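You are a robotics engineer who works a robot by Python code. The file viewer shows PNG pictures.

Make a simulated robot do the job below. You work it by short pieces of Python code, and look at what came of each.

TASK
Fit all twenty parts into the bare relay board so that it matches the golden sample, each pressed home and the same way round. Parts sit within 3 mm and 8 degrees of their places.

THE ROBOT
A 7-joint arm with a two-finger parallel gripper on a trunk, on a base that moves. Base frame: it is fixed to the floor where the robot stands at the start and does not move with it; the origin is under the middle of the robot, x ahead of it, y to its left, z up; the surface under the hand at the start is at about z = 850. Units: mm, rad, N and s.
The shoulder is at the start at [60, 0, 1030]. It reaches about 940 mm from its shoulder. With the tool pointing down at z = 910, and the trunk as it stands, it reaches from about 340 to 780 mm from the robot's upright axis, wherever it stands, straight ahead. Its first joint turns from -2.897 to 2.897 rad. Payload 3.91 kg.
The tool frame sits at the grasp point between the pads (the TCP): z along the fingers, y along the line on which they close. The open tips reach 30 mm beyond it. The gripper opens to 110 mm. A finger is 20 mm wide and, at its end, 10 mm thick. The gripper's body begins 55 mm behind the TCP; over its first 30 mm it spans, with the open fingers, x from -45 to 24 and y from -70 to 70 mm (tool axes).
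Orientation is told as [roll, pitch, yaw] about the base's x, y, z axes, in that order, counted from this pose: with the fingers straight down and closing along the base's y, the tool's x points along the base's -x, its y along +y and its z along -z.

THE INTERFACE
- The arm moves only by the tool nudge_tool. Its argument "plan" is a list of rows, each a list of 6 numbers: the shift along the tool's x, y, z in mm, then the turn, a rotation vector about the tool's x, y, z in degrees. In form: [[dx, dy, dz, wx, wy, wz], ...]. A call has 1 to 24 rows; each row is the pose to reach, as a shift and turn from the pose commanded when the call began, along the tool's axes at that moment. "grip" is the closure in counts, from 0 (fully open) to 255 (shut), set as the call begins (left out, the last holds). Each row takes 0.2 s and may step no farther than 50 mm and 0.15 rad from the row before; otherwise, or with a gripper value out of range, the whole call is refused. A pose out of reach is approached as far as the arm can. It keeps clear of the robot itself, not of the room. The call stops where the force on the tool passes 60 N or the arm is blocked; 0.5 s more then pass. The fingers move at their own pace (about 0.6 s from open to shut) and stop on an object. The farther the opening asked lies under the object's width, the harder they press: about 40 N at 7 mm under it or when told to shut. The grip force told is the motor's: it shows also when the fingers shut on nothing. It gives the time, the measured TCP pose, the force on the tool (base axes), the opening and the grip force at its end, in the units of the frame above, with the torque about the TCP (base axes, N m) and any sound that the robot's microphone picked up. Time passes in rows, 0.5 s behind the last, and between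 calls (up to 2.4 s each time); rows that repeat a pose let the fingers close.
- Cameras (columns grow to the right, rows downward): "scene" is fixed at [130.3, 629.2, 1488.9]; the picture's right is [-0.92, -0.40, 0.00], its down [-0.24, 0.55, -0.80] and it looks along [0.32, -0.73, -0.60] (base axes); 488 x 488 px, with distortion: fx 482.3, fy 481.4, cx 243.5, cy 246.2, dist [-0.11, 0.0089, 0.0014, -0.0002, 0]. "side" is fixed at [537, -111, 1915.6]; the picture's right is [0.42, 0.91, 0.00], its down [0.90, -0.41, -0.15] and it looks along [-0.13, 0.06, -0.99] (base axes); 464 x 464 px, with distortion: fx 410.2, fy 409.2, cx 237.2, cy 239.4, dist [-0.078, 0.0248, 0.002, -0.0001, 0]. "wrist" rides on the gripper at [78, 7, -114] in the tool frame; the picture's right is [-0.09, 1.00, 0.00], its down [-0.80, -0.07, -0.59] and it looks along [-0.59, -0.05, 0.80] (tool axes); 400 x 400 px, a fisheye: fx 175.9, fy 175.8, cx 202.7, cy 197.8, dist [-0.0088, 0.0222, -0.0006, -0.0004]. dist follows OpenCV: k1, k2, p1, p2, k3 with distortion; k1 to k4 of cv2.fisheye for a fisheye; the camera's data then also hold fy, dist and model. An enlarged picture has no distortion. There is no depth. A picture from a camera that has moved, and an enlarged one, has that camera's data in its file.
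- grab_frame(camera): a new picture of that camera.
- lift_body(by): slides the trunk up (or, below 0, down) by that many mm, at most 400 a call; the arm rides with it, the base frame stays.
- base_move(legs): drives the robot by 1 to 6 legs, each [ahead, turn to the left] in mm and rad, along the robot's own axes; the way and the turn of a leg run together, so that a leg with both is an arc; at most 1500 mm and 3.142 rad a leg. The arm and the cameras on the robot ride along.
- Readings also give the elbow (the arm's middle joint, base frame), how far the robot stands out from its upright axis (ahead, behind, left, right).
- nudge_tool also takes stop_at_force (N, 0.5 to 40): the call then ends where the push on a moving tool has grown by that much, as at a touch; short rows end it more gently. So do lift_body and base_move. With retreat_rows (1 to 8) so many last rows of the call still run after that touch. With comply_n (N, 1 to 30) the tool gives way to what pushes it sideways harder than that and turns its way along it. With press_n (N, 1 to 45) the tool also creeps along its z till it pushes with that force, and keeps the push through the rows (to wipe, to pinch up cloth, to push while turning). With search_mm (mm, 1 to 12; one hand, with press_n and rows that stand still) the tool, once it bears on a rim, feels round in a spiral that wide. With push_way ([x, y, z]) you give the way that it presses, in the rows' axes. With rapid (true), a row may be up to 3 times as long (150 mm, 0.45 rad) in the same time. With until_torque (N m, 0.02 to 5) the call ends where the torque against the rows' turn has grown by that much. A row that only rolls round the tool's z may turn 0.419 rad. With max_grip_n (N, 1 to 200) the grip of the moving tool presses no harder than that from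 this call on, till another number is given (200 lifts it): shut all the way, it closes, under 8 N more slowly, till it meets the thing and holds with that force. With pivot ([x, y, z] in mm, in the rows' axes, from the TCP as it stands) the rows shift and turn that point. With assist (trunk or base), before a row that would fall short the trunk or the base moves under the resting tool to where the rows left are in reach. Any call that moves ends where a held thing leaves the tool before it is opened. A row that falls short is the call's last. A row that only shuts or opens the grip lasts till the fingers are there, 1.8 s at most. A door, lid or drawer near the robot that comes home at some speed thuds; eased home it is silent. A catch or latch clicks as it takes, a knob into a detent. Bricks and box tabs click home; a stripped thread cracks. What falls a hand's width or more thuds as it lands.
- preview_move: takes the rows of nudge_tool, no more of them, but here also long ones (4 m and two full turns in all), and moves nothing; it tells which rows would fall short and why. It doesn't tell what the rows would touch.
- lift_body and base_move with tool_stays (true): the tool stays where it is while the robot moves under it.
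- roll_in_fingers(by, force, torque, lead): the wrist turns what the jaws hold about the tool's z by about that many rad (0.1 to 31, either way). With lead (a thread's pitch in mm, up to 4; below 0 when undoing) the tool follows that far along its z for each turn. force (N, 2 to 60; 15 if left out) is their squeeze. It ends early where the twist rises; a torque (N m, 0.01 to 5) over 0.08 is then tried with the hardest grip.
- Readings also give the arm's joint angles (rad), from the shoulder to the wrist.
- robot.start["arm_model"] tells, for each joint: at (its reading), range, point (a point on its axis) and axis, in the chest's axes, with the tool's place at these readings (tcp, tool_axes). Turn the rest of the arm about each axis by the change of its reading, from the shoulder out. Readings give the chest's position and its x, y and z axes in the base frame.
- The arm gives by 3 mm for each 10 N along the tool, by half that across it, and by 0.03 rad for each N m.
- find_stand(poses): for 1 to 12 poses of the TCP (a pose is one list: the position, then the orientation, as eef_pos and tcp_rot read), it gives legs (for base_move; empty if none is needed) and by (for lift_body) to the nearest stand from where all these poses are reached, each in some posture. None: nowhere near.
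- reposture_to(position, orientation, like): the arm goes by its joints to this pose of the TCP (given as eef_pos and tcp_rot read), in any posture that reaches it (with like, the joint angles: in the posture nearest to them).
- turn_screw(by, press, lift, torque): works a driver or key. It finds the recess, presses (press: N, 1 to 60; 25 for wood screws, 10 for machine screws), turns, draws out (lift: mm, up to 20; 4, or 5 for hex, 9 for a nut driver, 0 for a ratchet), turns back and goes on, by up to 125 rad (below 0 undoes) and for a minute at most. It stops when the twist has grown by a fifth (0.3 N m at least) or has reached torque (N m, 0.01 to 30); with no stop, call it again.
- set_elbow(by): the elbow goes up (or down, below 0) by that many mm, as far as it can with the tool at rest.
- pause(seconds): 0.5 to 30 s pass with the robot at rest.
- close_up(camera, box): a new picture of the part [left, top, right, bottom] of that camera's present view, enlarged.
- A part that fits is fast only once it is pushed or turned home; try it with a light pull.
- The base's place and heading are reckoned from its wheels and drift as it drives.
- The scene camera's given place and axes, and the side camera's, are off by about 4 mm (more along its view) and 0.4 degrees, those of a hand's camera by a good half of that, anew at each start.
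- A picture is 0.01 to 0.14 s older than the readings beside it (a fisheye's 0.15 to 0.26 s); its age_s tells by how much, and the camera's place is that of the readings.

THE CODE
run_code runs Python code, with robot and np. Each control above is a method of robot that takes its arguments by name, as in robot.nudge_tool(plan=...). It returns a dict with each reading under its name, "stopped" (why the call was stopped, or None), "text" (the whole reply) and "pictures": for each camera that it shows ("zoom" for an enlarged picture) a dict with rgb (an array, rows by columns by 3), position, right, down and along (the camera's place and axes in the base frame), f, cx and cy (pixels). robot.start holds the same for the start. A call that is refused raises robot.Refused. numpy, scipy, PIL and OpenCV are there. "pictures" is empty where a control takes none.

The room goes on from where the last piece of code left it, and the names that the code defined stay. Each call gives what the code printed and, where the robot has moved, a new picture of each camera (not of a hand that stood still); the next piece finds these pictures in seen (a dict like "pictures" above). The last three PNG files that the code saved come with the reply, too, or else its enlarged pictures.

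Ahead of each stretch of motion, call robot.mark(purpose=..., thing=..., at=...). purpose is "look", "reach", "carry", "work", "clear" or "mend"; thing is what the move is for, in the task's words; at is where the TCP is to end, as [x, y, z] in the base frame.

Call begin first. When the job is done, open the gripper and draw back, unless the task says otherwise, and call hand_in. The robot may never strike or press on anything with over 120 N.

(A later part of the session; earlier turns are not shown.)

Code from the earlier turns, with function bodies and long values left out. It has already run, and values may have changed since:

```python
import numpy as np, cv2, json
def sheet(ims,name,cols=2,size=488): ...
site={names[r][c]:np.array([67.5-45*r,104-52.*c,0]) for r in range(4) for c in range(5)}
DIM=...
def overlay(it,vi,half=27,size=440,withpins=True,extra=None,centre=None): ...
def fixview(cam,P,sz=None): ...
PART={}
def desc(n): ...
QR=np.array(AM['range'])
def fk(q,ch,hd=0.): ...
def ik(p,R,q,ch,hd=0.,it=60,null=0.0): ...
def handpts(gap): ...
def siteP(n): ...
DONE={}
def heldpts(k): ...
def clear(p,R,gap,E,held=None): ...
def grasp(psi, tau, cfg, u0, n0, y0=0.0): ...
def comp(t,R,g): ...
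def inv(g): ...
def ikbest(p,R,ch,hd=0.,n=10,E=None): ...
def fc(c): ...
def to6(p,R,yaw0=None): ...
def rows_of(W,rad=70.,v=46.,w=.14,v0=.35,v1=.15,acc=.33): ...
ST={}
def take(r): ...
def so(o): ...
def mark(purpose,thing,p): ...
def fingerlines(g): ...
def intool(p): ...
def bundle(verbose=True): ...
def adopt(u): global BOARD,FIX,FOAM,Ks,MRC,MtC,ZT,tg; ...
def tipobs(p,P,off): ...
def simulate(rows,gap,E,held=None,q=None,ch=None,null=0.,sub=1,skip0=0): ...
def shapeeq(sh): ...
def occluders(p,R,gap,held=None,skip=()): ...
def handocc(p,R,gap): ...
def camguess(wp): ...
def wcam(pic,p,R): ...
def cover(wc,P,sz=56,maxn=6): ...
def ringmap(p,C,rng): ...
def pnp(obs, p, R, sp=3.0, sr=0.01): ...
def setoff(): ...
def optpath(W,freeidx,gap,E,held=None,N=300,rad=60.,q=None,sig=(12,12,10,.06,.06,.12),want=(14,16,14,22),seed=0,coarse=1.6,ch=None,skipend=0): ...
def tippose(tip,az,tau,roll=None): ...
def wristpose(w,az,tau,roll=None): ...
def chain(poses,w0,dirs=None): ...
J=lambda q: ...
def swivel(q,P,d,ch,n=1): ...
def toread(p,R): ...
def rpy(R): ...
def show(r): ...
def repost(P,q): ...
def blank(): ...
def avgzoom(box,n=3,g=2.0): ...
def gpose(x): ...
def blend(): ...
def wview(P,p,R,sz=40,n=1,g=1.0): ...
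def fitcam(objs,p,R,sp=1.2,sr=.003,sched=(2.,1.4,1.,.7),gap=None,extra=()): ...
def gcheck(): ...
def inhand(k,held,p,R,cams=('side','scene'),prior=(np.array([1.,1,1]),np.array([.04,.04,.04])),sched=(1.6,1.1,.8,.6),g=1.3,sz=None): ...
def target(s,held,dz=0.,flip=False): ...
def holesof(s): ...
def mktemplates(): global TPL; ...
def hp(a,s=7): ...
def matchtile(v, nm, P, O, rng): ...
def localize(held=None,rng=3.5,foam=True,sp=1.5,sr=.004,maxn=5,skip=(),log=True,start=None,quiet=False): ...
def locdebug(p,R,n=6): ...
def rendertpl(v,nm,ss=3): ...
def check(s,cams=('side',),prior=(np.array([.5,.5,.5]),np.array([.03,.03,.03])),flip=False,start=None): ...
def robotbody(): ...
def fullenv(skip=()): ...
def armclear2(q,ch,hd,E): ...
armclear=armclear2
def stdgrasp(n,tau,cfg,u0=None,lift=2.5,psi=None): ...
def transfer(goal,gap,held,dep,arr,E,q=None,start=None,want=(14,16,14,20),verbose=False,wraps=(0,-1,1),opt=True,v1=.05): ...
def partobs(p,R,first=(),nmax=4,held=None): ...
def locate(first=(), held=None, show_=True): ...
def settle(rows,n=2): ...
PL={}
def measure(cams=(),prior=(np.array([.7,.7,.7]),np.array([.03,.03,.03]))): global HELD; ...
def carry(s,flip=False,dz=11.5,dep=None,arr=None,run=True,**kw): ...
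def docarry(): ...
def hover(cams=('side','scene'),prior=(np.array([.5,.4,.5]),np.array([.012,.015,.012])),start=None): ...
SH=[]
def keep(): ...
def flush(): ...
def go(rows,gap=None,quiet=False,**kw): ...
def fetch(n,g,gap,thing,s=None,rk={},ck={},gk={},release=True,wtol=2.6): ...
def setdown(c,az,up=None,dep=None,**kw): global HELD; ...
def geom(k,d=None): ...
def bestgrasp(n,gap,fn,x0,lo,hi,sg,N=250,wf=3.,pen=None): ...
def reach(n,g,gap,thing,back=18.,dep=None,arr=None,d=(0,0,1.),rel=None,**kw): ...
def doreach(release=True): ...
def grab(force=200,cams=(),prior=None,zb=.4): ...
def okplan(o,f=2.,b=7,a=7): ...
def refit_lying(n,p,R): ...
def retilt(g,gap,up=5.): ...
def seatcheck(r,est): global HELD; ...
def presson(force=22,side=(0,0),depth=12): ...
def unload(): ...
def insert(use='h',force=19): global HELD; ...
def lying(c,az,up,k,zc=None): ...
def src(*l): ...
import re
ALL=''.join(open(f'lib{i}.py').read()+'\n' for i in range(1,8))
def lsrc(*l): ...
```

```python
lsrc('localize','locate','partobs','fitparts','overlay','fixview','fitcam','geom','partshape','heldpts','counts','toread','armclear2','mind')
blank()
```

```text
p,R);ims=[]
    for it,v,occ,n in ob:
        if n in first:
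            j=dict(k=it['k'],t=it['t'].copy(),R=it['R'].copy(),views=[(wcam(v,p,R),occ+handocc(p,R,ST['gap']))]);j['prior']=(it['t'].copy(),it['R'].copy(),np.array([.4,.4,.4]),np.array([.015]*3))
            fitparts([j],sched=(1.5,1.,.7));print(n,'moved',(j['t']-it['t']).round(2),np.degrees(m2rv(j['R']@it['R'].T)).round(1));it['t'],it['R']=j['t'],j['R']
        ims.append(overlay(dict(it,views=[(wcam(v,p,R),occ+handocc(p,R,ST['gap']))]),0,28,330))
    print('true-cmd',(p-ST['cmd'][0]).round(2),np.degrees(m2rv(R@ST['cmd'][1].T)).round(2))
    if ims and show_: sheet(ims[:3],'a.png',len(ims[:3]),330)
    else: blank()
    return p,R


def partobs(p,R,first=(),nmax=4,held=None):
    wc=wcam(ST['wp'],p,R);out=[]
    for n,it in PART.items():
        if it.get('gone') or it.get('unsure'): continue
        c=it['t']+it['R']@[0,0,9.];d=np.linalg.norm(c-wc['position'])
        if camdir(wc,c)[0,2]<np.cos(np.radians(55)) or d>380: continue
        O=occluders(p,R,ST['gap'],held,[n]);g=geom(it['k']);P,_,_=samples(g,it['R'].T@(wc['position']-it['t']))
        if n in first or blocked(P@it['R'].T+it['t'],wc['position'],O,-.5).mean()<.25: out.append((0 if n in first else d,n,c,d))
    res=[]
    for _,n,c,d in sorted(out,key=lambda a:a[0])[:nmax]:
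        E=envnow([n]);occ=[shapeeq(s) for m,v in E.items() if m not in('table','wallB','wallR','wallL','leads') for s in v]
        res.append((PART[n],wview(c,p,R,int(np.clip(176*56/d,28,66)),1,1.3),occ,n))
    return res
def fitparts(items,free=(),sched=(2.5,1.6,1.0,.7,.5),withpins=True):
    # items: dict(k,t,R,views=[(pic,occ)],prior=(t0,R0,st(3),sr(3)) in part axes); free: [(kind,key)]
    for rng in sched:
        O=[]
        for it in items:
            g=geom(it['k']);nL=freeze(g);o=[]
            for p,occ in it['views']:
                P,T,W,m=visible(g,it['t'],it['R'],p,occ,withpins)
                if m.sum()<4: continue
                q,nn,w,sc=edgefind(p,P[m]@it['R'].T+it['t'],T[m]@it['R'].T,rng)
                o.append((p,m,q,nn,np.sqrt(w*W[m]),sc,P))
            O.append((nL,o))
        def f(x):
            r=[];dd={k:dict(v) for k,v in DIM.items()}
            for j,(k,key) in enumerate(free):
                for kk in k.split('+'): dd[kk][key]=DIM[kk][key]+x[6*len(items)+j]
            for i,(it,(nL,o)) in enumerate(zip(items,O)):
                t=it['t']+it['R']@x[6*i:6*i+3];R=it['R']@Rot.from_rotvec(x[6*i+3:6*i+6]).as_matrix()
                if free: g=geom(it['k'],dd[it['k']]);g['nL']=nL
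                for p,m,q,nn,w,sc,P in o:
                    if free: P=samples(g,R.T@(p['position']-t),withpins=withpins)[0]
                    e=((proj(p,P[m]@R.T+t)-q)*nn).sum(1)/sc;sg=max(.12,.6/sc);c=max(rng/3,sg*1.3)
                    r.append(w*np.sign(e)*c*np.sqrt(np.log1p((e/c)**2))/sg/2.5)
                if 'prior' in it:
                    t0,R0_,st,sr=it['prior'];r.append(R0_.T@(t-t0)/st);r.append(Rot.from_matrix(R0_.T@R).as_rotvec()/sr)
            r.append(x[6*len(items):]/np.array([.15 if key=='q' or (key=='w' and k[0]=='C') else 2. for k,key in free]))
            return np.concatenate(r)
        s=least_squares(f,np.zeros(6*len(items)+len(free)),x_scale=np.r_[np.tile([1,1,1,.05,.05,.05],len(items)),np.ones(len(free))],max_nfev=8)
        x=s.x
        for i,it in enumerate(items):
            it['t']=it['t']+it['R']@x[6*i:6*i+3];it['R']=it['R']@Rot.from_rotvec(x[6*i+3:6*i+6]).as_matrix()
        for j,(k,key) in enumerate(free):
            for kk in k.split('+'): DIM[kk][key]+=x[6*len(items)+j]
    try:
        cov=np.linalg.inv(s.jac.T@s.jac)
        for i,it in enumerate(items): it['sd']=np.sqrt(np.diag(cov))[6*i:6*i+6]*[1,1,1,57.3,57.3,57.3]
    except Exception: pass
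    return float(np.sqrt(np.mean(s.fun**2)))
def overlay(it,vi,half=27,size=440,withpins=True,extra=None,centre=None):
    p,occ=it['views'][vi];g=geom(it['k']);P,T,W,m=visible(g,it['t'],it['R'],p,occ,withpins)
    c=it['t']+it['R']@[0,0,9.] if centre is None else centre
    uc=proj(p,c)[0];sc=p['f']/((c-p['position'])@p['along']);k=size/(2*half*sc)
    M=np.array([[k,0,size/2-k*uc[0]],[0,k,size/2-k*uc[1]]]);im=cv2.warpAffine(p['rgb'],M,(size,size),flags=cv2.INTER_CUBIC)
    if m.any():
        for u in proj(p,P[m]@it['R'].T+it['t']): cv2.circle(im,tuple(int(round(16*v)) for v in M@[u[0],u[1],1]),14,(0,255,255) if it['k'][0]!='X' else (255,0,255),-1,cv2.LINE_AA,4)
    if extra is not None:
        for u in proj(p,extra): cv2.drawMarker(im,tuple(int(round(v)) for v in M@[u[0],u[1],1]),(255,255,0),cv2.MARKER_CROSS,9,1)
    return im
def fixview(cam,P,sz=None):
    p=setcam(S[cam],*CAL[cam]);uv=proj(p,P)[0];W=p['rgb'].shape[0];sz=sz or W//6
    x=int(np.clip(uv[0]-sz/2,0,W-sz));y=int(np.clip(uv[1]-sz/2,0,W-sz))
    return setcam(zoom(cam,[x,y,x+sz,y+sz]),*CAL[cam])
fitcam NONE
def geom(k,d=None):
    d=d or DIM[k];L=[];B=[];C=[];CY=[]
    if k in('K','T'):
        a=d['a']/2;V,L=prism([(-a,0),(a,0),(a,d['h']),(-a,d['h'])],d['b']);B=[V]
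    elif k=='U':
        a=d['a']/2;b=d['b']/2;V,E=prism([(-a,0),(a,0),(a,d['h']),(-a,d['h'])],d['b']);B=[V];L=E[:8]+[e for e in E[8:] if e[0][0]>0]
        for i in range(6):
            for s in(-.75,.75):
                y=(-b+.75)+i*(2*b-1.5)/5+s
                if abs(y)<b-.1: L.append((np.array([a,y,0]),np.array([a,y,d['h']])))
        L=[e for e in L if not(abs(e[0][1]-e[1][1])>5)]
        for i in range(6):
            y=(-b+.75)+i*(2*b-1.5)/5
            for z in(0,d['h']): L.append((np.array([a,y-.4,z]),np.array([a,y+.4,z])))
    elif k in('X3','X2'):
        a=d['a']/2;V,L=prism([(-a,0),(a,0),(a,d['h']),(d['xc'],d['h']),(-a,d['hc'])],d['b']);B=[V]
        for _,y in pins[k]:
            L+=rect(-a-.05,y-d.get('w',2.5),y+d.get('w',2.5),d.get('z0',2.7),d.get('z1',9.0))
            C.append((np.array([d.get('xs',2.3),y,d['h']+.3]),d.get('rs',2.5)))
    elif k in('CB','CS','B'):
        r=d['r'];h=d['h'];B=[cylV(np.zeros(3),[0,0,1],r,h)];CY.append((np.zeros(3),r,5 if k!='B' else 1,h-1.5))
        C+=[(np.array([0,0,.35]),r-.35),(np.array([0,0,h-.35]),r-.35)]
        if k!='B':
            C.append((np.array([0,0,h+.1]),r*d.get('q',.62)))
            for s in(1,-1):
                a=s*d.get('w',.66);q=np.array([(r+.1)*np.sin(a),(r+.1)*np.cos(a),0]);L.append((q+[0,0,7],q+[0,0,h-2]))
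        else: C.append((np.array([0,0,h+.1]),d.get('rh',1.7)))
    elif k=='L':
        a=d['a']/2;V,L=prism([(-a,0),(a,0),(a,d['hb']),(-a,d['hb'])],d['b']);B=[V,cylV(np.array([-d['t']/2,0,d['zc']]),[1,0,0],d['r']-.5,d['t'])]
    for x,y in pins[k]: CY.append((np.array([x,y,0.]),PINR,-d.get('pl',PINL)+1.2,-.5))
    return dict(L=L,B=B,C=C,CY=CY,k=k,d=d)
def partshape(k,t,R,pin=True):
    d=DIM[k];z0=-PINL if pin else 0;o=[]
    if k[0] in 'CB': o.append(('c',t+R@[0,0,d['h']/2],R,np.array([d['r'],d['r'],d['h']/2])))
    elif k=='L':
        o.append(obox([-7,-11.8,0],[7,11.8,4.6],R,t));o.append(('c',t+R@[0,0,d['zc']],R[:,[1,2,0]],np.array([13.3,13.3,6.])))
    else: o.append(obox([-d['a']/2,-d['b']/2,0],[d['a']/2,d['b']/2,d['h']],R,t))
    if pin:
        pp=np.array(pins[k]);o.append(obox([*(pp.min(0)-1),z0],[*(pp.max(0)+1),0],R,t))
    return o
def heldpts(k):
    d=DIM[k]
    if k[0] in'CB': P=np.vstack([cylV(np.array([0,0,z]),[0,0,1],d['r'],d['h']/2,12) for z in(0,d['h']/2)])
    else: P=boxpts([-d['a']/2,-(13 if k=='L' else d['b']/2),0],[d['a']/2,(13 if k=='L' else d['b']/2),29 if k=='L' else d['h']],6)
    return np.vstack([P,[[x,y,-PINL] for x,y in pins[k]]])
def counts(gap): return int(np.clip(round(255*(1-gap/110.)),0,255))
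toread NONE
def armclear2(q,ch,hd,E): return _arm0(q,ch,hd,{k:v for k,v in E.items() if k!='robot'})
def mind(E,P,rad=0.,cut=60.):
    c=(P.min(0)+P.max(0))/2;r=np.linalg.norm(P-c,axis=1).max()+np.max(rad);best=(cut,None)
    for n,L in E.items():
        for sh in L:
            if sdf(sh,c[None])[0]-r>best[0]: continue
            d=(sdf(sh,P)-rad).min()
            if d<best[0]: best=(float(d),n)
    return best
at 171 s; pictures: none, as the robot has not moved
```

```python
lsrc('stdgrasp','grasp','width','comp','clear','fullenv','envnow','fixedenv','localize')
blank()
```

```text
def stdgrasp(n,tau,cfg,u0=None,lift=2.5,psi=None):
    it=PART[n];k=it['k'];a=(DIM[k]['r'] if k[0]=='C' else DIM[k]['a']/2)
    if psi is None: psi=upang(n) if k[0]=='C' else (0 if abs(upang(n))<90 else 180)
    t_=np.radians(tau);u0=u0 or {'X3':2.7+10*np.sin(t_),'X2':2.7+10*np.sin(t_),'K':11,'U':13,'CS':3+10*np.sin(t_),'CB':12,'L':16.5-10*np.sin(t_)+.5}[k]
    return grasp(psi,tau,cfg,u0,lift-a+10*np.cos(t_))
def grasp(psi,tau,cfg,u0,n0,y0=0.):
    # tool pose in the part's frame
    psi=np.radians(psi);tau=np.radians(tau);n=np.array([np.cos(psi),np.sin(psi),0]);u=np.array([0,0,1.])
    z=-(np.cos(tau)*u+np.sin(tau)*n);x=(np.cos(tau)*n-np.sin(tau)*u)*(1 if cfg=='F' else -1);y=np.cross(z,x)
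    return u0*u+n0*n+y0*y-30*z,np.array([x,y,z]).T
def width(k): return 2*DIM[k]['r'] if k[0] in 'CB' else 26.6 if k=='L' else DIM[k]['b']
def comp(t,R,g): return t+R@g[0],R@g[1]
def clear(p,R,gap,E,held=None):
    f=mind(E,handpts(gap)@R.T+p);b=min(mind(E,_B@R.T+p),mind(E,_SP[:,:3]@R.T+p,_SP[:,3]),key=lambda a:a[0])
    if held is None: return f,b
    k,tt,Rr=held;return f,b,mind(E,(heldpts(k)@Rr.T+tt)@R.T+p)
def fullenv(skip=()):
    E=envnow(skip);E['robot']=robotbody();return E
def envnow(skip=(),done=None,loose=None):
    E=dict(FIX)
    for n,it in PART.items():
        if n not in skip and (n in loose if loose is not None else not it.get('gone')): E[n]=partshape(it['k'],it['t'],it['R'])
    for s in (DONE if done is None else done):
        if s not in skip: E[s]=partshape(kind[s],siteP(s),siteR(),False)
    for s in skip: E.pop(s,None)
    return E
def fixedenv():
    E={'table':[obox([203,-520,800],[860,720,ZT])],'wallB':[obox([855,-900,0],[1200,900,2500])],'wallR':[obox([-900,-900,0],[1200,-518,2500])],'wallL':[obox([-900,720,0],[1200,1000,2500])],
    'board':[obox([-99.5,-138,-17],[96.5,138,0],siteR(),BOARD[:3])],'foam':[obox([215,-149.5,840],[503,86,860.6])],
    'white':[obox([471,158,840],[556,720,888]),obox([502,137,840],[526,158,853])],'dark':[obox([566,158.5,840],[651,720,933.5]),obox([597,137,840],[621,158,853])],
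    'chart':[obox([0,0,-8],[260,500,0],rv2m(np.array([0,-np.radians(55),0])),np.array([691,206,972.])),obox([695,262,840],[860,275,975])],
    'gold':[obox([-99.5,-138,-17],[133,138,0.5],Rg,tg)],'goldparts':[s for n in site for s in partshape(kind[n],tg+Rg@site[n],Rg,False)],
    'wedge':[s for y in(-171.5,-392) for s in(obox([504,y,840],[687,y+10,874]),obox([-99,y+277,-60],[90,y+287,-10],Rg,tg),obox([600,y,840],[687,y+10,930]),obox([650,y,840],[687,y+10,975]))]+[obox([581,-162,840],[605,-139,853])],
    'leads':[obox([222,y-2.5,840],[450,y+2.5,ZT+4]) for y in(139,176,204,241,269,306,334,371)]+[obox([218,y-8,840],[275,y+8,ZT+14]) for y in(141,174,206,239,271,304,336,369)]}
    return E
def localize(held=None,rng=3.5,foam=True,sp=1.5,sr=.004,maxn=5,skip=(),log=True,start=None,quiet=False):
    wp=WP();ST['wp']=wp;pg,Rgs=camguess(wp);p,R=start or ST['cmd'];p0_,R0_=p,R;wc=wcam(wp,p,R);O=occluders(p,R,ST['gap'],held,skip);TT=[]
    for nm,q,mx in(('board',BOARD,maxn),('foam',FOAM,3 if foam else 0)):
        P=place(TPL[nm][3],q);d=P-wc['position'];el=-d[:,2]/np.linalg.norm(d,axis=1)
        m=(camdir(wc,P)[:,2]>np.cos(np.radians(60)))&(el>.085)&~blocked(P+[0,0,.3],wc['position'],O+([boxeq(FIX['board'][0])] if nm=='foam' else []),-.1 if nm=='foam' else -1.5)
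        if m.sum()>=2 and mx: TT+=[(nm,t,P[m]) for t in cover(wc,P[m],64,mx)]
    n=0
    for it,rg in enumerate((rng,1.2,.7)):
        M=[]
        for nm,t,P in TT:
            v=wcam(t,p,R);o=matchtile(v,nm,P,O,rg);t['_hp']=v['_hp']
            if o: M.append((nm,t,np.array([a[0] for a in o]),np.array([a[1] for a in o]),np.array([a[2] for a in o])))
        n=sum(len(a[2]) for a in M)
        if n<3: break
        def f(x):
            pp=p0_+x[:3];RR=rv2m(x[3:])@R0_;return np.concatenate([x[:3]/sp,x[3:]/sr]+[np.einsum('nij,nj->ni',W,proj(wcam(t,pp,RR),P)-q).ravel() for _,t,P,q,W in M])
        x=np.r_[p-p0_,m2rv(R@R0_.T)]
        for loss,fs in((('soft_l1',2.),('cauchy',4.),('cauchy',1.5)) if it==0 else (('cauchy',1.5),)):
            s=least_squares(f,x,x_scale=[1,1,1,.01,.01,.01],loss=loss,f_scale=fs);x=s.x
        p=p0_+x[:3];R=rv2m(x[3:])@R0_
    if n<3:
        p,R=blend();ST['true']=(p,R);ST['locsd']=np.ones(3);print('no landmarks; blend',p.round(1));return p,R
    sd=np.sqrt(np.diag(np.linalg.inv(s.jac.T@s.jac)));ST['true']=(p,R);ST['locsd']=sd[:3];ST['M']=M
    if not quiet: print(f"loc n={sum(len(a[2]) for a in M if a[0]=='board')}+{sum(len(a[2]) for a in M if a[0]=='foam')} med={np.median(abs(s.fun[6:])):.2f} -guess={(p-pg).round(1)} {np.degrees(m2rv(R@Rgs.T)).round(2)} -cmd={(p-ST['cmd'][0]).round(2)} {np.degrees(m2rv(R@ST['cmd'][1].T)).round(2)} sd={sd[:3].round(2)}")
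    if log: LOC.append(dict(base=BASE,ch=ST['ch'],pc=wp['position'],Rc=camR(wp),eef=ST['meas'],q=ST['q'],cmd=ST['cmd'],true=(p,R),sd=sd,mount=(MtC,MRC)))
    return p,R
at 171 s; pictures: none, as the robot has not moved
```

```python
SH.clear()
PL['g']=stdgrasp('KB_a',42,'F',lift=2.6)
j=grab()
if j is not None:
    keep();print('gap',ST['gap'])
    if abs(ST['gap']+1-29)<2.6:
        carry('K4');keep()
flush()
```

```text
t=172.2 d=[-0.  -0.2  1.7] F=[0.5, -0.7, -0.7] gap=27.6 gf=39.9 q=[ 0.72  1.44  1.03  1.5  -0.88  1.74  0.58]  
inhand d [-2.13 -0.01  0.1 ] [ 0.68 -0.67 -1.84] sd [0.36 0.06 0.13 0.38 0.4  1.16]
gap 27.6
plan wrap=0 cost=9.1 n=29 err=0.2 mar=0.20(7, 28) dq=0.11 f=13.1:foam@0 b=35.4:goldparts@28 h=4.0:board@28 a=30.0:goldparts@7 q=[ 0.87  1.05  0.17  1.49 -0.68  1.29  2.8 ]
at home 3.7:board 25.0:U2 62.8:wallR
t=179.2 d=[2.7 0.9 0.9] F=[-0.6, -0.1, -0.3] gap=27.6 gf=39.7 q=[ 0.81  1.04  0.08  1.49 -0.61  1.26  2.74]  
loc n=48+8 med=0.12 -guess=[-1.3 -0.7  0.9] [ 0.02  0.03 -0.06] -cmd=[ 0.94 -0.79  1.04] [ 0.14 -0.15  0.33] sd=[0.07 0.05 0.05]
inhand d [-0.5  -0.36 -0.1 ] [-0.39  0.52  0.25] sd [0.3  0.05 0.11 0.25 0.36 0.58]
inhand d [0.57 0.01 0.19] [-0.33  0.19  1.3 ] sd [0.07 0.04 0.04 0.19 0.21 0.25]
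wrist pins - site [ 0.49 -1.25  5.36] [-0.25  0.37  0.57]
all pins - site [ 1.04 -1.27  5.54] [-0.57  0.56  1.87]
at 179 s; pictures: scene, wrist, side, a.png
```

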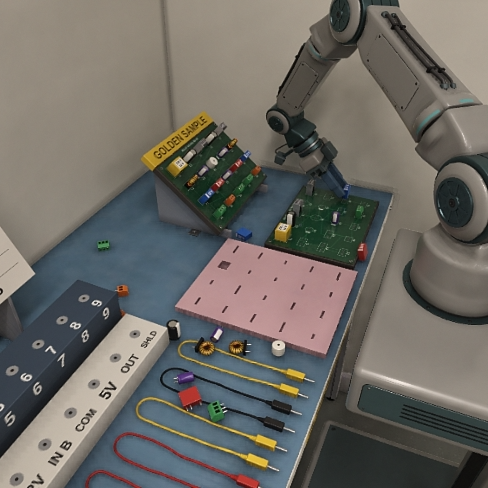

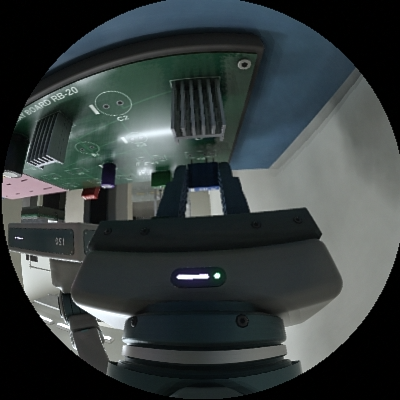

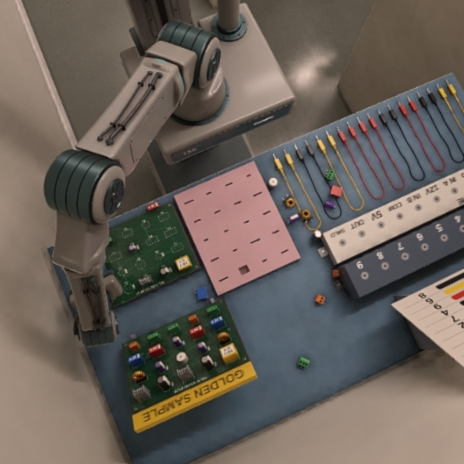

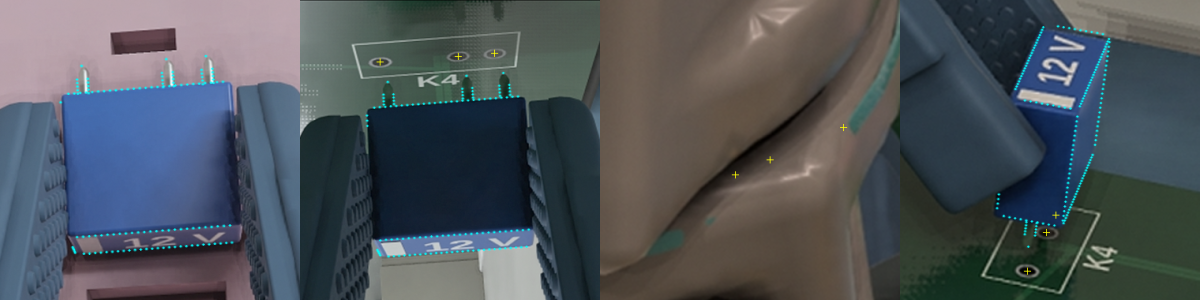

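```python
r=insert()
```

```text
t 182.4 stopped in row 13: | heard snap | F [-0.5, 0.6, 0.6] gap 27.6
inhand d [ 0.53 -0.16 -0.1 ] [-0.41 -0.46  0.53] sd [0.12 0.12 0.04 0.27 0.31 0.31]
part - site [ 0.2  -0.09 -0.11] [-0.19  0.15  0.16]
OK
at 182 s; pictures: scene, wrist, side, a.png
```

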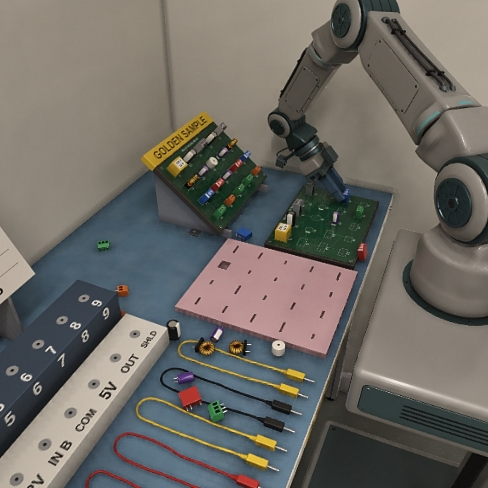

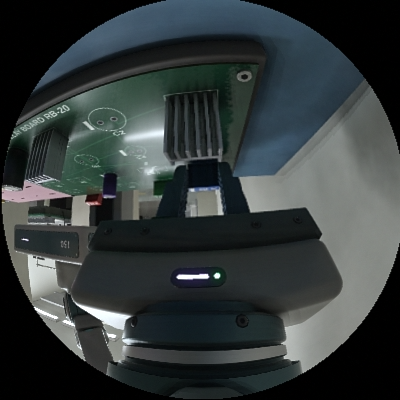

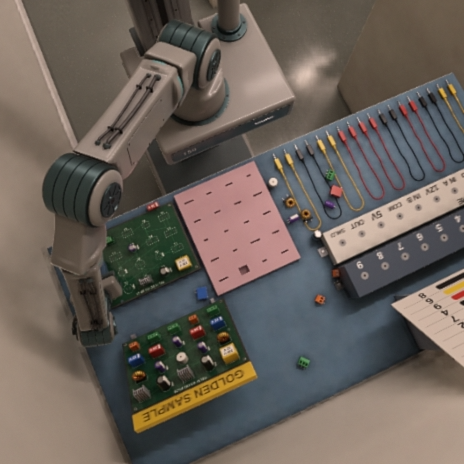

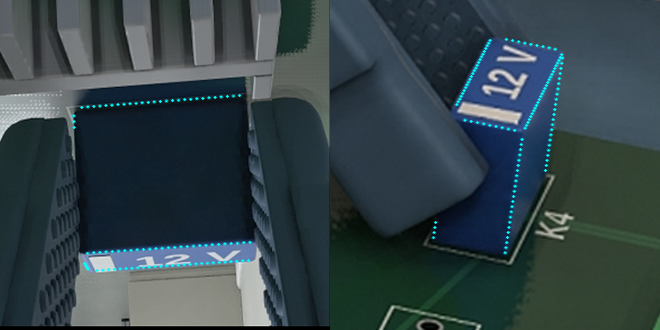

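```python
for s in site: print(s,siteP(s).round(1),end=' | ')
print()
g,x=bestgrasp('KB_b',37,lambda x:grasp(0,x[0],'F',x[1],x[2],x[3]),[95,8,-2,1.5],[80,5,-3,-2],[105,14,0,2],np.array([5,2,1,1.]))
for tau in(85,90,95,100):
  for u0 in(6,9,12):
    g=grasp(0,tau,'F',u0,-2,1.0);GP=comp(PART['KB_b']['t'],PART['KB_b']['R'],g);print(tau,u0,fc(clear(*GP,37,fullenv(['KB_b']))),[ (round(a,2),b.round(2)) for a,b in ikbest(*GP,ST['ch'],n=4)[:1]])
c=PART['KB_b']['t']
sheet([fixview('side',c,60),fixview('scene',c,70)],'a.png',2,450)
```

```text
T1 [ 392.4 -196.6  865.5] | C1 [ 392.3 -248.6  865.5] | U1 [ 392.3 -300.6  865.5] | C2 [ 392.2 -352.6  865.5] | U2 [ 392.1 -404.6  865.5] | L1 [ 347.4 -196.5  865.5] | C3 [ 347.3 -248.5  865.5] | B1 [ 347.3 -300.5  865.5] | C4 [ 347.2 -352.5  865.5] | L2 [ 347.1 -404.5  865.5] | K1 [ 302.4 -196.5  865.5] | K2 [ 302.3 -248.5  865.5] | C5 [ 302.3 -300.5  865.5] | K3 [ 302.2 -352.5  865.5] | K4 [ 302.1 -404.5  865.5] | X1 [ 257.4 -196.4  865.5] | X2 [ 257.3 -248.4  865.5] | X3 [ 257.3 -300.4  865.5] | X4 [ 257.2 -352.4  865.5] | X5 [ 257.1 -404.4  865.5] | 
KB_b [95.2  5.   0.   2. ] 5.0:table 19.2:goldparts
85 6 0.6:gold 13.2:goldparts [(np.float64(0.63), array([ 0.38,  0.82, -0.01,  1.93, -0.17,  0.4 , -1.52]))]
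85 9 0.1:gold 12.4:goldparts [(np.float64(0.63), array([ 0.37,  0.82, -0.01,  1.93, -0.17,  0.4 , -1.51]))]
85 12 -0.4:gold 11.6:goldparts [(np.float64(0.63), array([ 0.36,  0.82, -0.01,  1.93, -0.17,  0.4 , -1.51]))]
90 6 1.7:gold 15.5:goldparts [(np.float64(0.64), array([ 0.5 ,  0.82,  0.1 ,  1.92, -0.14,  0.41, -1.61]))]
90 9 1.3:gold 14.7:goldparts [(np.float64(0.64), array([ 0.5 ,  0.82,  0.09,  1.92, -0.14,  0.41, -1.6 ]))]
90 12 0.8:gold 13.9:goldparts [(np.float64(0.64), array([ 0.49,  0.82,  0.09,  1.93, -0.13,  0.41, -1.6 ]))]
95 6 2.7:gold 16.9:goldparts [(np.float64(0.66), array([ 0.62,  0.84,  0.19,  1.91, -0.1 ,  0.44, -1.69]))]
95 9 2.3:gold 16.7:goldparts [(np.float64(0.65), array([ 0.61,  0.84,  0.19,  1.91, -0.1 ,  0.43, -1.69]))]
95 12 1.8:gold 15.9:goldparts [(np.float64(0.65), array([ 0.61,  0.84,  0.19,  1.91, -0.1 ,  0.43, -1.68]))]
100 6 2.2:table 16.0:goldparts [(np.float64(0.67), array([ 0.72,  0.86,  0.27,  1.89, -0.04,  0.47, -1.8 ]))]
100 9 2.3:table 15.5:goldparts [(np.float64(0.67), array([ 0.71,  0.86,  0.27,  1.89, -0.04,  0.46, -1.79]))]
100 12 2.3:table 15.1:goldparts [(np.float64(0.67), array([ 0.71,  0.86,  0.26,  1.9 , -0.04,  0.46, -1.79]))]
at 182 s; pictures: a.png
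```

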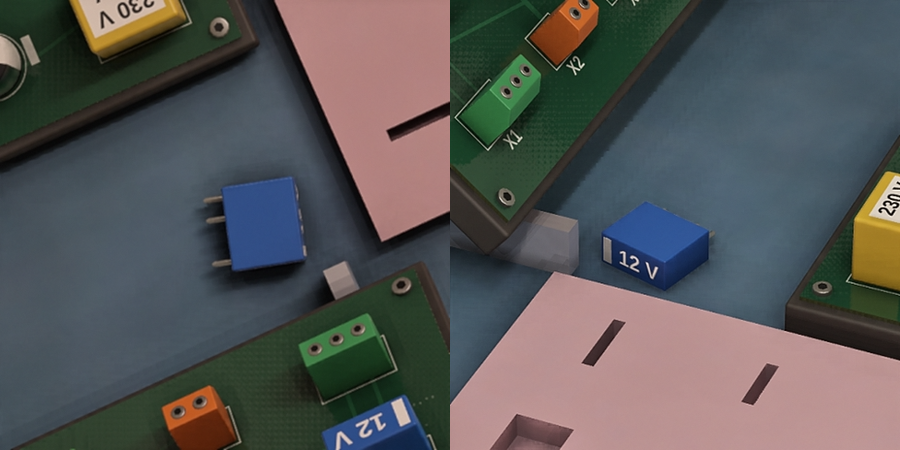

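```python
for cfg in 'FB':
  for tau in (45,55,62,70):
    t_=np.radians(tau);n0=1.5-6.15+10*np.cos(t_)
    g,x=bestgrasp('KB_b',35,lambda x:grasp(0,tau,cfg,x[0],x[1],x[2]),[10,n0,1],[7,n0-.3,-1.5],[14,n0+2,1.5],np.array([2,1,1.]),N=60)
    h=('K',)+inv(g);F_=target('K1',h);print('   ',cfg,tau,'home',fc(clear(*F_,37,fullenv())))
blank()
```

```text
KB_b [7.  2.5 1.5] -3.0:gold 1.2:gold
    F 45 home -0.1:board 18.1:C1
KB_b [7.  0.8 1.5] -1.4:gold 1.7:gold
    F 55 home -1.2:board 4.1:C1
KB_b [7.  2.  1.5] -0.3:gold 9.3:goldparts
    F 62 home -1.8:board -6.3:C1
KB_b [ 7.1 -1.5  1.5] 0.7:gold 8.5:goldparts
    F 70 home -2.3:board -20.9:table
KB_b [ 7.   2.5 -1.5] -2.9:gold 1.2:gold
    B 45 home -0.1:board 11.4:T1
KB_b [ 7.   0.8 -1.5] -1.4:gold 1.7:gold
    B 55 home -1.2:board -4.8:T1
KB_b [ 7.   2.  -1.5] -0.3:gold 9.3:goldparts
    B 62 home -1.8:board -7.6:T1
KB_b [ 7.  -1.5 -1.5] 0.7:gold 8.4:goldparts
    B 70 home -2.4:board -11.5:T1
at 182 s; pictures: none, as the robot has not moved
```

```python
it=PART['KB_b']
for cfg in 'FB':
    g,x=bestgrasp('KB_b',37,lambda x:grasp(0,x[0],cfg,x[1],x[2],x[3]),[95,7,-1.5,1.5],[85,6.5,-3,-1.8],[105,14,-1,1.8],np.array([5,2,1,1.]),N=120)
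    GP=comp(it['t'],it['R'],g);qq=ikbest(*GP,ST['ch'],n=4)[0][1];print(qq.round(2))
    for c,az in(((429,-61),0),((440,-100),180),((440,-100),135),((440,-100),74)):
        t,R=lying(c,az,0,'K');P1=comp(t,R,g);q1,e1=ik(*P1,qq,ST['ch'],0,100)
        for tau in(42,47):
            g2=grasp(0,tau,cfg,11,2.6-6.15+10*np.cos(np.radians(tau)));P2=comp(t,R,g2);q2,e2=ik(*P2,q1,ST['ch'],0,100);H=target('K1',('K',)+inv(g2))
            print('  ',cfg,c,az,tau,round(e1,1),round(e2,1),q2.round(2),fc(clear(*P2,38,fullenv())),fc([armclear(q2,ST['ch'],0,fullenv())]),'home',fc(clear(*H,37,fullenv())))
    print([(round(a,2),b.round(2)) for a,b in ikbest(*H,ST['ch'],n=6)[:2]])
blank()
```

```text
KB_b [95.3  6.5 -1.   1.8] 4.0:gold 18.0:goldparts
[ 0.62  0.84  0.2   1.91 -0.1   0.44 -1.7 ]
   F (429, -61) 0 42 0.1 0.0 [-0.2   1.16 -0.47  1.49  0.28  1.42 -0.37] 2.6:foam 31.6:gold 40.9:gold home 4.3:board 26.1:C1
   F (429, -61) 0 47 0.1 0.0 [-0.21  1.11 -0.47  1.57  0.3   1.32 -0.38] 2.6:foam 36.1:gold 52.5:goldparts home 3.7:board 19.4:C1
   F (440, -100) 180 42 0.0 14.4 [-0.33  1.19 -0.72  2.57 -0.42 -1.47 -2.57] 2.6:foam 35.5:foam 113.4:foam home 4.3:board 26.1:C1
   F (440, -100) 180 47 0.0 9.4 [-0.3   1.07 -0.7   2.57 -0.5  -1.3  -2.61] 2.6:foam 43.1:foam 131.0:foam home 3.7:board 19.4:C1
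   F (440, -100) 135 42 0.0 0.0 [-0.94  1.2  -0.79  2.52  0.18 -0.6  -1.87] 2.6:foam 35.5:foam 109.8:B home 4.3:board 26.1:C1
   F (440, -100) 135 47 0.0 0.0 [-0.87  1.12 -0.79  2.51  0.06 -0.56 -1.87] 2.6:foam 43.1:foam 127.3:foam home 3.7:board 19.4:C1
   F (440, -100) 74 42 0.0 0.0 [-0.7   1.1  -0.65  1.95 -0.22  0.67 -0.86] 2.6:foam 35.5:foam 94.1:dark home 4.3:board 26.1:C1
   F (440, -100) 74 47 0.0 0.0 [-0.66  1.04 -0.62  1.99 -0.22  0.61 -0.89] 2.6:foam 43.1:foam 111.6:dark home 3.7:board 19.4:C1
[(np.float64(0.68), array([-0.18,  1.17, -0.78,  1.88,  0.38,  1.13,  2.31])), (np.float64(0.5), array([-0.4 ,  1.49, -1.15,  1.88, -2.36, -1.35, -1.19]))]
KB_b [99.8  6.5 -1.   0.6] 3.2:table 16.1:goldparts
[ 0.43  0.84 -0.1   1.89  0.52  0.53  0.88]
   B (429, -61) 0 42 0.0 0.0 [-0.37  1.27 -0.75  1.49  0.52  1.51  2.58] 2.6:foam 31.6:gold 44.5:gold home 4.3:board 20.3:T1
   B (429, -61) 0 47 0.0 0.0 [-0.39  1.22 -0.76  1.57  0.54  1.41  2.56] 2.6:foam 36.1:gold 55.9:goldparts home 3.7:board 12.1:T1
   B (440, -100) 180 42 0.0 14.5 [-0.16  1.07 -0.56  2.57 -0.43 -1.39  0.38] 2.6:foam 35.6:foam 116.1:foam home 4.3:board 20.3:T1
   B (440, -100) 180 47 0.0 9.6 [-0.05  0.94 -0.46  2.57 -0.46 -1.17  0.29] 2.6:foam 44.6:T1 134.3:foam home 3.7:board 12.1:T1
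   B (440, -100) 135 42 0.0 0.0 [-0.58  0.97 -0.45  2.52  0.59 -0.76  0.64] 2.6:foam 35.6:foam 114.6:B home 4.3:board 20.3:T1
   B (440, -100) 135 47 0.0 0.1 [-0.53  0.91 -0.45  2.51  0.5  -0.67  0.64] 2.6:foam 48.9:foam 132.2:foam home 3.7:board 12.1:T1
   B (440, -100) 74 42 0.0 0.0 [-0.92  1.31 -0.96  1.95  0.36  0.7   1.78] 2.6:foam 35.6:foam 86.2:dark home 4.3:board 20.3:T1
   B (440, -100) 74 47 0.0 0.0 [-0.87  1.23 -0.92  1.99  0.37  0.63  1.74] 2.6:foam 48.9:foam 104.1:dark home 3.7:board 12.1:T1
[(np.float64(0.68), array([ 0.3 ,  0.95, -0.16,  1.88, -0.21,  1.08, -0.27])), (np.float64(0.68), array([ 0.32,  0.95, -0.14,  1.88, -0.23,  1.09, -0.25]))]
at 182 s; pictures: none, as the robot has not moved
```

```python
g,x=bestgrasp('KB_b',37,lambda x:grasp(0,x[0],'B',x[1],x[2],x[3]),[95,7,-1.5,-1.5],[90,7,-3,-1.6],[98,14,-1.3,1.6],np.array([3,2,1,1.]),N=120)
o=reach('KB_b',g,37,'blue relay for K1',back=22,d=(-.12,0,1))
print(okplan(o));blank()
```

```text
KB_b [95.8  7.  -1.3 -1.6] 3.6:gold 17.6:goldparts
plan wrap=0 cost=4.6 n=17 err=0.1 mar=0.25(7, 0) dq=0.09 f=3.7:K4@0 b=26.9:goldparts@16 a=56.8:wallR@0 q=[ 0.94  0.88  0.6   1.93 -0.67  0.57  1.91]
at grasp 3.6:gold 17.6:goldparts 116.7:goldparts
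True
at 182 s; pictures: none, as the robot has not moved
```

```python
r=doreach(True)
print(ST['true'][0]-PL['rows'][-1][0])
```

```text
t=187.6 d=[ 3.3  0.9 -1.8] F=[0.1, -0.2, -0.8] gap=36.7 gf=0.0 q=[ 0.94  0.89  0.61  1.92 -0.68  0.58  1.93]  
loc n=15+19 med=0.13 -guess=[-2.4 -1.5 -0.1] [ 0.02  0.07 -0.11] -cmd=[ 1.33 -0.52 -2.1 ] [-0.05  0.19 -0.26] sd=[0.07 0.11 0.19]
KB_b moved [-0.12 -0.3  -0.46] [ 0.5 -0.  -0. ]
true-cmd [ 1.33 -0.52 -2.1 ] [-0.05  0.19 -0.26]
[ 1.335 -0.52  -2.1  ]
at 188 s; pictures: scene, wrist, side, a.png
```

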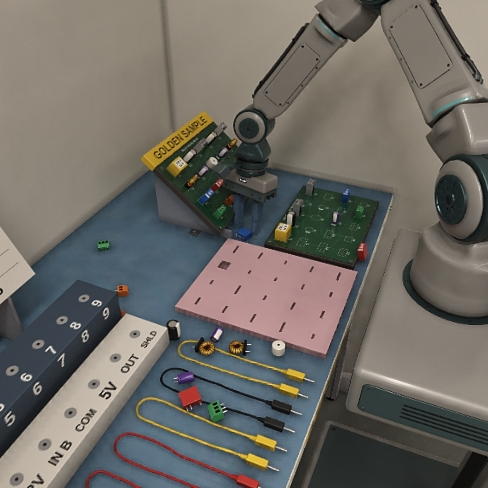

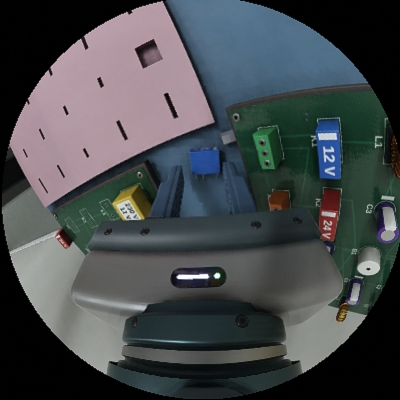

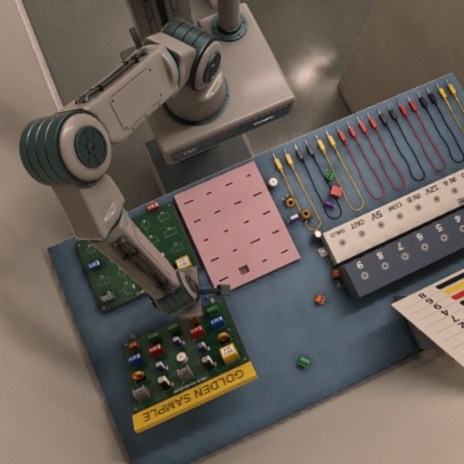

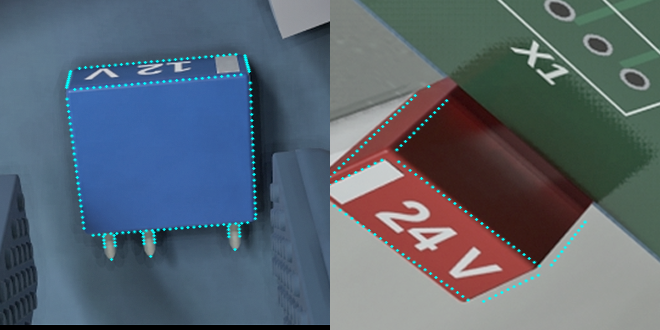

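```python
j=grab()
if j is not None:
    keep();print('gap',ST['gap'])
    if abs(ST['gap']+1-29)<2.6:
        ok=setdown((432,-112),108,up=0,dep=[(-6,2,28)])
flush()
```

```text
t=189.3 d=[1.  2.1 2. ] F=[-0.1, -0.4, 1.8] gap=27.5 gf=40.2 q=[ 0.92  0.93  0.58  1.91 -0.69  0.54  1.92]  
inhand d [-1.23  0.29 -0.04] [ 3.92 -0.42 -2.69] sd [0.38 0.07 0.14 0.19 0.51 0.58]
gap 27.5
plan wrap=0 cost=1.8 n=9 err=0.3 mar=0.44(4, 7) dq=0.04 f=10.0:foam@8 b=20.8:goldparts@0 h=6.0:foam@8 a=124.6:goldparts@0 q=[ 0.85  0.84  0.66  2.12 -0.84  0.57  1.75]
t=191.6 d=[0.2 1.1 0.8] F=[-0.3, -0.6, 0.3] gap=27.5 gf=40.1 q=[ 0.86  0.84  0.66  2.13 -0.84  0.57  1.75]  
down [-0.9 -0.4 -9. ] [0.8, 0.2, 0.5]
at 193 s; pictures: scene, wrist, side, a.png
```

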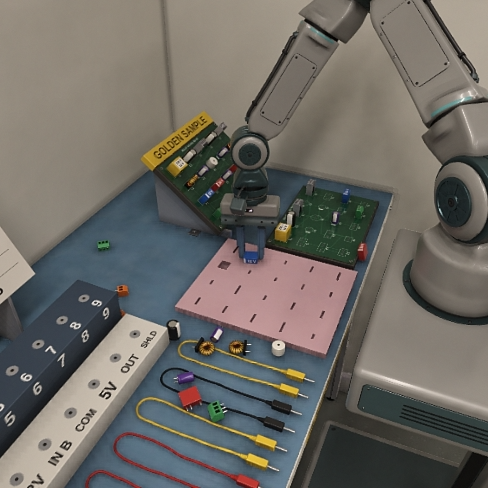

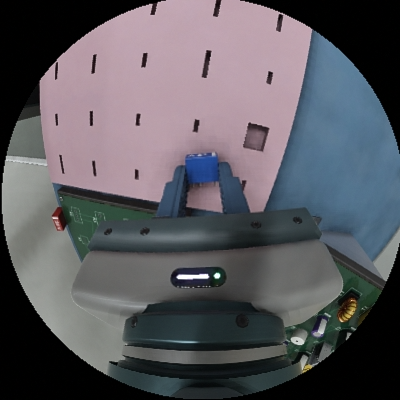

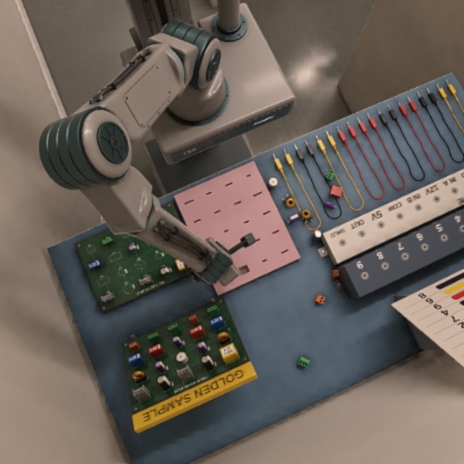

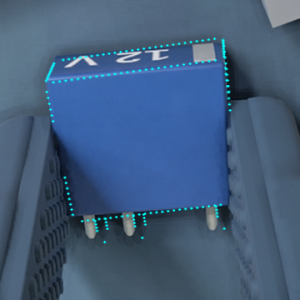

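```python
h0=('K',)+inv(PL['g']);h0=(h0[0],h0[1]*[1,0,1],h0[2])
pt,Rt=localize(h0,rng=4,start=blend())
h,j=inhand('K',h0,pt,Rt,prior=(np.array([1.,.5,1]),np.array([.01,.03,.01])),sched=(2.5,1.6,1.1,.7))
P=heldpts('K')@j['R'].T+j['t'];print(P[:,2].min(),j['t'],j['R'].round(3),(handpts(28)@Rt.T+pt)[:,2].min())
sheet([overlay(j,i,28,330) for i in range(3)],'a.png',3,330)
```

```text
loc n=12+14 med=0.13 -guess=[-1.8 -0.3  2.5] [ 0.12  0.05 -0.  ] -cmd=[-0.9   0.44  4.37] [ 0.1   0.02 -0.26] sd=[0.09 0.11 0.19]
inhand d [-2.05  0.24 -0.3 ] [-0.1   2.52  0.28] sd [0.16 0.05 0.07 0.14 0.27 0.35]
860.3803053298956 [ 429.493 -112.161  867.267] [[ 0.063  0.97  -0.235]
 [-0.038  0.237  0.971]
 [ 0.997 -0.052  0.051]] 865.8630171041468
at 193 s; pictures: a.png
```

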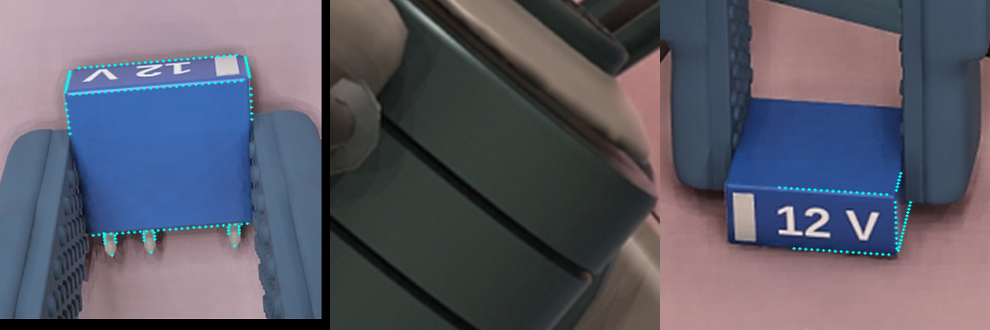

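```python
it=PART['KB_b'];z=j['R'][:,2]
it['t'],it['R']=lying(j['t'][:2],np.degrees(np.arctan2(z[1],z[0])),0,'K');print(desc('KB_b'))
ST['cmd']=(pt,Rt)
g=stdgrasp('KB_b',42,'B',lift=2.6)
retilt(g,38)
```

```text
KB_b: t=[ 429.5 -112.2  867.6] az=103.6 el=0.0 up=-0.0 sd=[0.13 0.06 0.08 0.26 0.37 0.37]
tilt n=11 err=0.3 mar=0.00(7, 7) dq=0.52 f=4.3:KB_b@0 b=40.6:foam@10 a=129.2:foam@10 q=[ 0.62  1.22  0.89  2.29 -1.89  1.67  3.  ]
NOT RUN
at 193 s; pictures: none, as the robot has not moved
```

```python
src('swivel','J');lsrc('swivel')
q0=ST['q'];print(q0.round(2),fk(q0,ST['ch'],0)[2][3].round(0),ST['r'].get('elbow'))
GP=comp(it['t'],it['R'],g);PRE=(GP[0]+[0,0,5],GP[1]);w0=to6(*ST['cmd']);w1=to6(*PRE,yaw0=w0[5]);wm=w0+(w1-w0)*.25;wm[2]=max(w0[2],w1[2])+2
rows=rows_of([w0,wm,w1],20,v0=.15,v1=.06,acc=.25)
q=q0.copy()
for k in range(8):
    q[2]-=.16;q[0]-=.16;q,e=ik(*ST['cmd'],q,ST['ch'],0,100)
    o=simulate(rows,38,fullenv(),q=q);print(q.round(2),fk(q,ST['ch'],0)[2][3].round(0),so(o))
blank()
```

```text
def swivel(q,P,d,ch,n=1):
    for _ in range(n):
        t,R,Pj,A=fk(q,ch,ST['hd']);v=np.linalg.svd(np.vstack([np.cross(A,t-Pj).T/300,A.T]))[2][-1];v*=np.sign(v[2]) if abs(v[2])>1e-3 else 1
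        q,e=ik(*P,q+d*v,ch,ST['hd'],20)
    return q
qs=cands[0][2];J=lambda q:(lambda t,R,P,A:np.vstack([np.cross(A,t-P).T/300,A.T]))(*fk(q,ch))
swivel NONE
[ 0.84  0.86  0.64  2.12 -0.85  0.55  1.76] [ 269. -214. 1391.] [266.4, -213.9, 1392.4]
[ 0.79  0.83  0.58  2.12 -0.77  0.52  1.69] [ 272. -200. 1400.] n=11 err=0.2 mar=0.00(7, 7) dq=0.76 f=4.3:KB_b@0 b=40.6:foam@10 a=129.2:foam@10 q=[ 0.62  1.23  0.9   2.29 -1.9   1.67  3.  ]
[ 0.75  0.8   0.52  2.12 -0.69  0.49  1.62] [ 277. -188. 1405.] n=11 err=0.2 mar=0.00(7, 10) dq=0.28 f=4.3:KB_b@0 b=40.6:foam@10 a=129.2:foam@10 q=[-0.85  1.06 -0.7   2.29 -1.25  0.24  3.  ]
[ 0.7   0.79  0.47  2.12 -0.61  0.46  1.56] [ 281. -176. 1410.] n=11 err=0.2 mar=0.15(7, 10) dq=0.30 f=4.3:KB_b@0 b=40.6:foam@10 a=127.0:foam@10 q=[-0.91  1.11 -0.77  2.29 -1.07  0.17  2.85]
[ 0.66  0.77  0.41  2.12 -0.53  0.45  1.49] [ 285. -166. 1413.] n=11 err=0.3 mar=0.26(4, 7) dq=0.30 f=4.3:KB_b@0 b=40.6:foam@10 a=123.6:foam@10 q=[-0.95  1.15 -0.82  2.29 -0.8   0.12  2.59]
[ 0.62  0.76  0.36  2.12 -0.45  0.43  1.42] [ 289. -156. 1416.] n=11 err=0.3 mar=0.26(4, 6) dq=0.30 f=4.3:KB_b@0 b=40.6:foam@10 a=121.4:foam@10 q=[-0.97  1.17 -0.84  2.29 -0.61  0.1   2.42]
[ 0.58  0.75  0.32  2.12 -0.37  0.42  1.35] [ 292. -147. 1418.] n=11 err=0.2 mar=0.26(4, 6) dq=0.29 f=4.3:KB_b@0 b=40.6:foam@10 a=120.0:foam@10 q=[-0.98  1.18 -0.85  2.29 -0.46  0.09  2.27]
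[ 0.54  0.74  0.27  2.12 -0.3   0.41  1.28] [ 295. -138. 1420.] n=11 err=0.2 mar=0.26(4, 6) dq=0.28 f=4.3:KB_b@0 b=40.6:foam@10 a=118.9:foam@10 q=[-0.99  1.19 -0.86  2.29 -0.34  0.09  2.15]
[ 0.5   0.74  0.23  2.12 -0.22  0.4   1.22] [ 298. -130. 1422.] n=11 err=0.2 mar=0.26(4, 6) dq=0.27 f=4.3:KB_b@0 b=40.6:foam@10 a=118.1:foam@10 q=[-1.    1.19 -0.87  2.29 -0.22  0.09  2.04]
at 193 s; pictures: none, as the robot has not moved
```

```python
for dq in(.4,.5,.64):
    q=q0.copy()
    for k in range(40):
        if q[2]<q0[2]-dq: break
        q=swivel(q,ST['cmd'],-.05,ST['ch'])
    o=simulate(rows,38,fullenv(),q=q);print(q.round(2),fk(q,ST['ch'],0)[2][3].round(0),so(o))
    h=('K',)+inv(g)
    rr,o2=transfer(target('K1',h,11.5),29,h,[(0,0,45)],[(0,0,45)],fullenv(['KB_b']),q=o['q'],start=GP,opt=False)
print(QR)
blank()
```

```text
[ 0.51  0.74  0.23  2.12 -0.23  0.4   1.22] [ 298. -130. 1422.] n=11 err=0.2 mar=0.26(4, 6) dq=0.27 f=4.3:KB_b@0 b=40.6:foam@10 a=118.1:foam@10 q=[-1.    1.19 -0.86  2.29 -0.23  0.09  2.05]
plan wrap=0 cost=5.9 n=20 err=0.3 mar=0.23(4, 3) dq=0.18 f=12.9:foam@0 b=31.8:T1@19 h=4.0:board@19 a=102.2:goldparts@19 q=[ 0.47  0.87  0.03  1.95 -0.36  1.04 -0.13]
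[ 0.43  0.73  0.14  2.12 -0.07  0.39  1.08] [ 304. -112. 1424.] n=11 err=0.2 mar=0.26(4, 6) dq=0.25 f=4.3:KB_b@0 b=40.6:foam@10 a=116.4:CS_a@10 q=[-1.01  1.21 -0.88  2.29 -0.01  0.08  1.83]
plan wrap=0 cost=5.9 n=20 err=0.3 mar=0.23(4, 3) dq=0.16 f=12.9:foam@0 b=31.8:T1@19 h=4.0:board@19 a=101.0:goldparts@19 q=[ 0.4   0.87 -0.05  1.95 -0.29  1.02 -0.2 ]
[ 0.3   0.72 -0.01  2.12  0.19  0.4   0.84] [ 313.  -84. 1425.] n=11 err=0.3 mar=0.26(4, 6) dq=0.22 f=4.3:KB_b@0 b=40.6:foam@10 a=115.0:CS_a@10 q=[-1.02  1.23 -0.9   2.29  0.3   0.09  1.53]
plan wrap=0 cost=5.9 n=20 err=0.1 mar=0.23(4, 3) dq=0.14 f=12.9:foam@0 b=31.8:T1@19 h=4.0:board@19 a=98.8:goldparts@19 q=[ 0.27  0.88 -0.2   1.95 -0.17  1.   -0.31]
[[-2.862  2.862]
 [-1.466  2.059]
 [-2.566  2.566]
 [ 0.035  2.566]
 [-2.862  2.862]
 [-2.007  2.007]
 [-3.002  3.002]]
at 193 s; pictures: none, as the robot has not moved
```

```python
mark('reach',PL['thing'],GP[0])
r=go([ST['cmd']]*2,gap=38)
m0=ST['meas'][0].copy()
r=robot.set_elbow(by=33);take(r);print(r['stopped'],ST['q'].round(2),(ST['meas'][0]-m0).round(1),r['force'])
def retilt(g,gap,up=5.,rel=True):
    it=PART[PL['n']];GP=comp(it['t'],it['R'],g);PRE=(GP[0]+[0,0,up],GP[1]);w0=to6(*ST['cmd']);w1=to6(*PRE,yaw0=w0[5]);wm=w0+(w1-w0)*.25;wm[2]=max(w0[2],w1[2])+2
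    rows=rows_of([w0,wm,w1],20,v0=.15,v1=.06,acc=.25,w=.12);o=simulate(rows,gap,fullenv());print('tilt',so(o))
    if not okplan(o,1.): print('NOT RUN');return blank()
    PL.update(g=g,gap=gap,rows=rows,GP=GP);mark('reach',PL['thing'],GP[0]);r=go(([ST['cmd']]*2 if rel else [])+settle(rows),gap=gap if rel else None)
    if r['stopped']: return
    p,R=blend();p,R=localize(None,start=(p,R),rng=3.5,maxn=3);sd=np.maximum(ST['locsd']*1.5,.15);it['unsure']=True;ob=partobs(p,R,nmax=3);it['unsure']=False
    if ob and sd.max()>.3: p,R=fitcam([o[:3] for o in ob],p,R,sp=np.minimum(sd*1.3,1.5),sr=.002,sched=(2.5,1.6,1.1,.7))
    j=refit_lying(PL['n'],p,R);ST['true']=ST['cmd']=(p,R);sheet([overlay(j,i,28,330) for i in range(3)],'a.png',3,330);return True
if not r['stopped'] and np.linalg.norm(ST['meas'][0]-m0)<2.5: retilt(g,38,rel=False)
```

```text
t=193.9 d=[ 0.3  0.2 -2.7] F=[0.0, 0.3, 0.3] gap=37.8 gf=0.1 q=[ 0.84  0.86  0.64  2.12 -0.85  0.55  1.76]  
None [ 0.54  0.75  0.28  2.12 -0.31  0.4   1.29] [1.  1.3 1.2] [-0.8, -0.9, 0.1]
tilt n=12 err=0.2 mar=0.25(4, 7) dq=0.24 f=4.3:KB_b@0 b=40.6:foam@11 a=118.8:foam@11 q=[-0.99  1.19 -0.86  2.3  -0.33  0.08  2.14]
t=197.9 d=[ 0.4  0.3 -2.4] F=[-0.1, 0.0, 0.2] gap=37.8 gf=0.1 q=[-1.    1.2  -0.86  2.29 -0.24  0.08  2.06]  
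loc n=50+13 med=0.12 -guess=[-1.8  1.7  1.7] [-0.04  0.   -0.1 ] -cmd=[ 0.02 -0.04 -1.66] [-0.02 -0.05 -0.05] sd=[0.09 0.23 0.09]
fitcam [ 0.04 -0.13 -0.02] [ 0.02 -0.02  0.07] sd [0.19 0.4  0.18]
inhand d [0.42 0.73 0.21] [ 0.59 -0.11 -0.21] sd [0.08 0.05 0.11 0.18 0.2  0.2 ]
KB_b: t=[ 430.2 -111.8  868.1] az=104.2 el=-0.1 up=0.2 sd=[0 true-cmd [ 0.1 -0.2 -1.7]
at 198 s; pictures: scene, wrist, side, a.png
```

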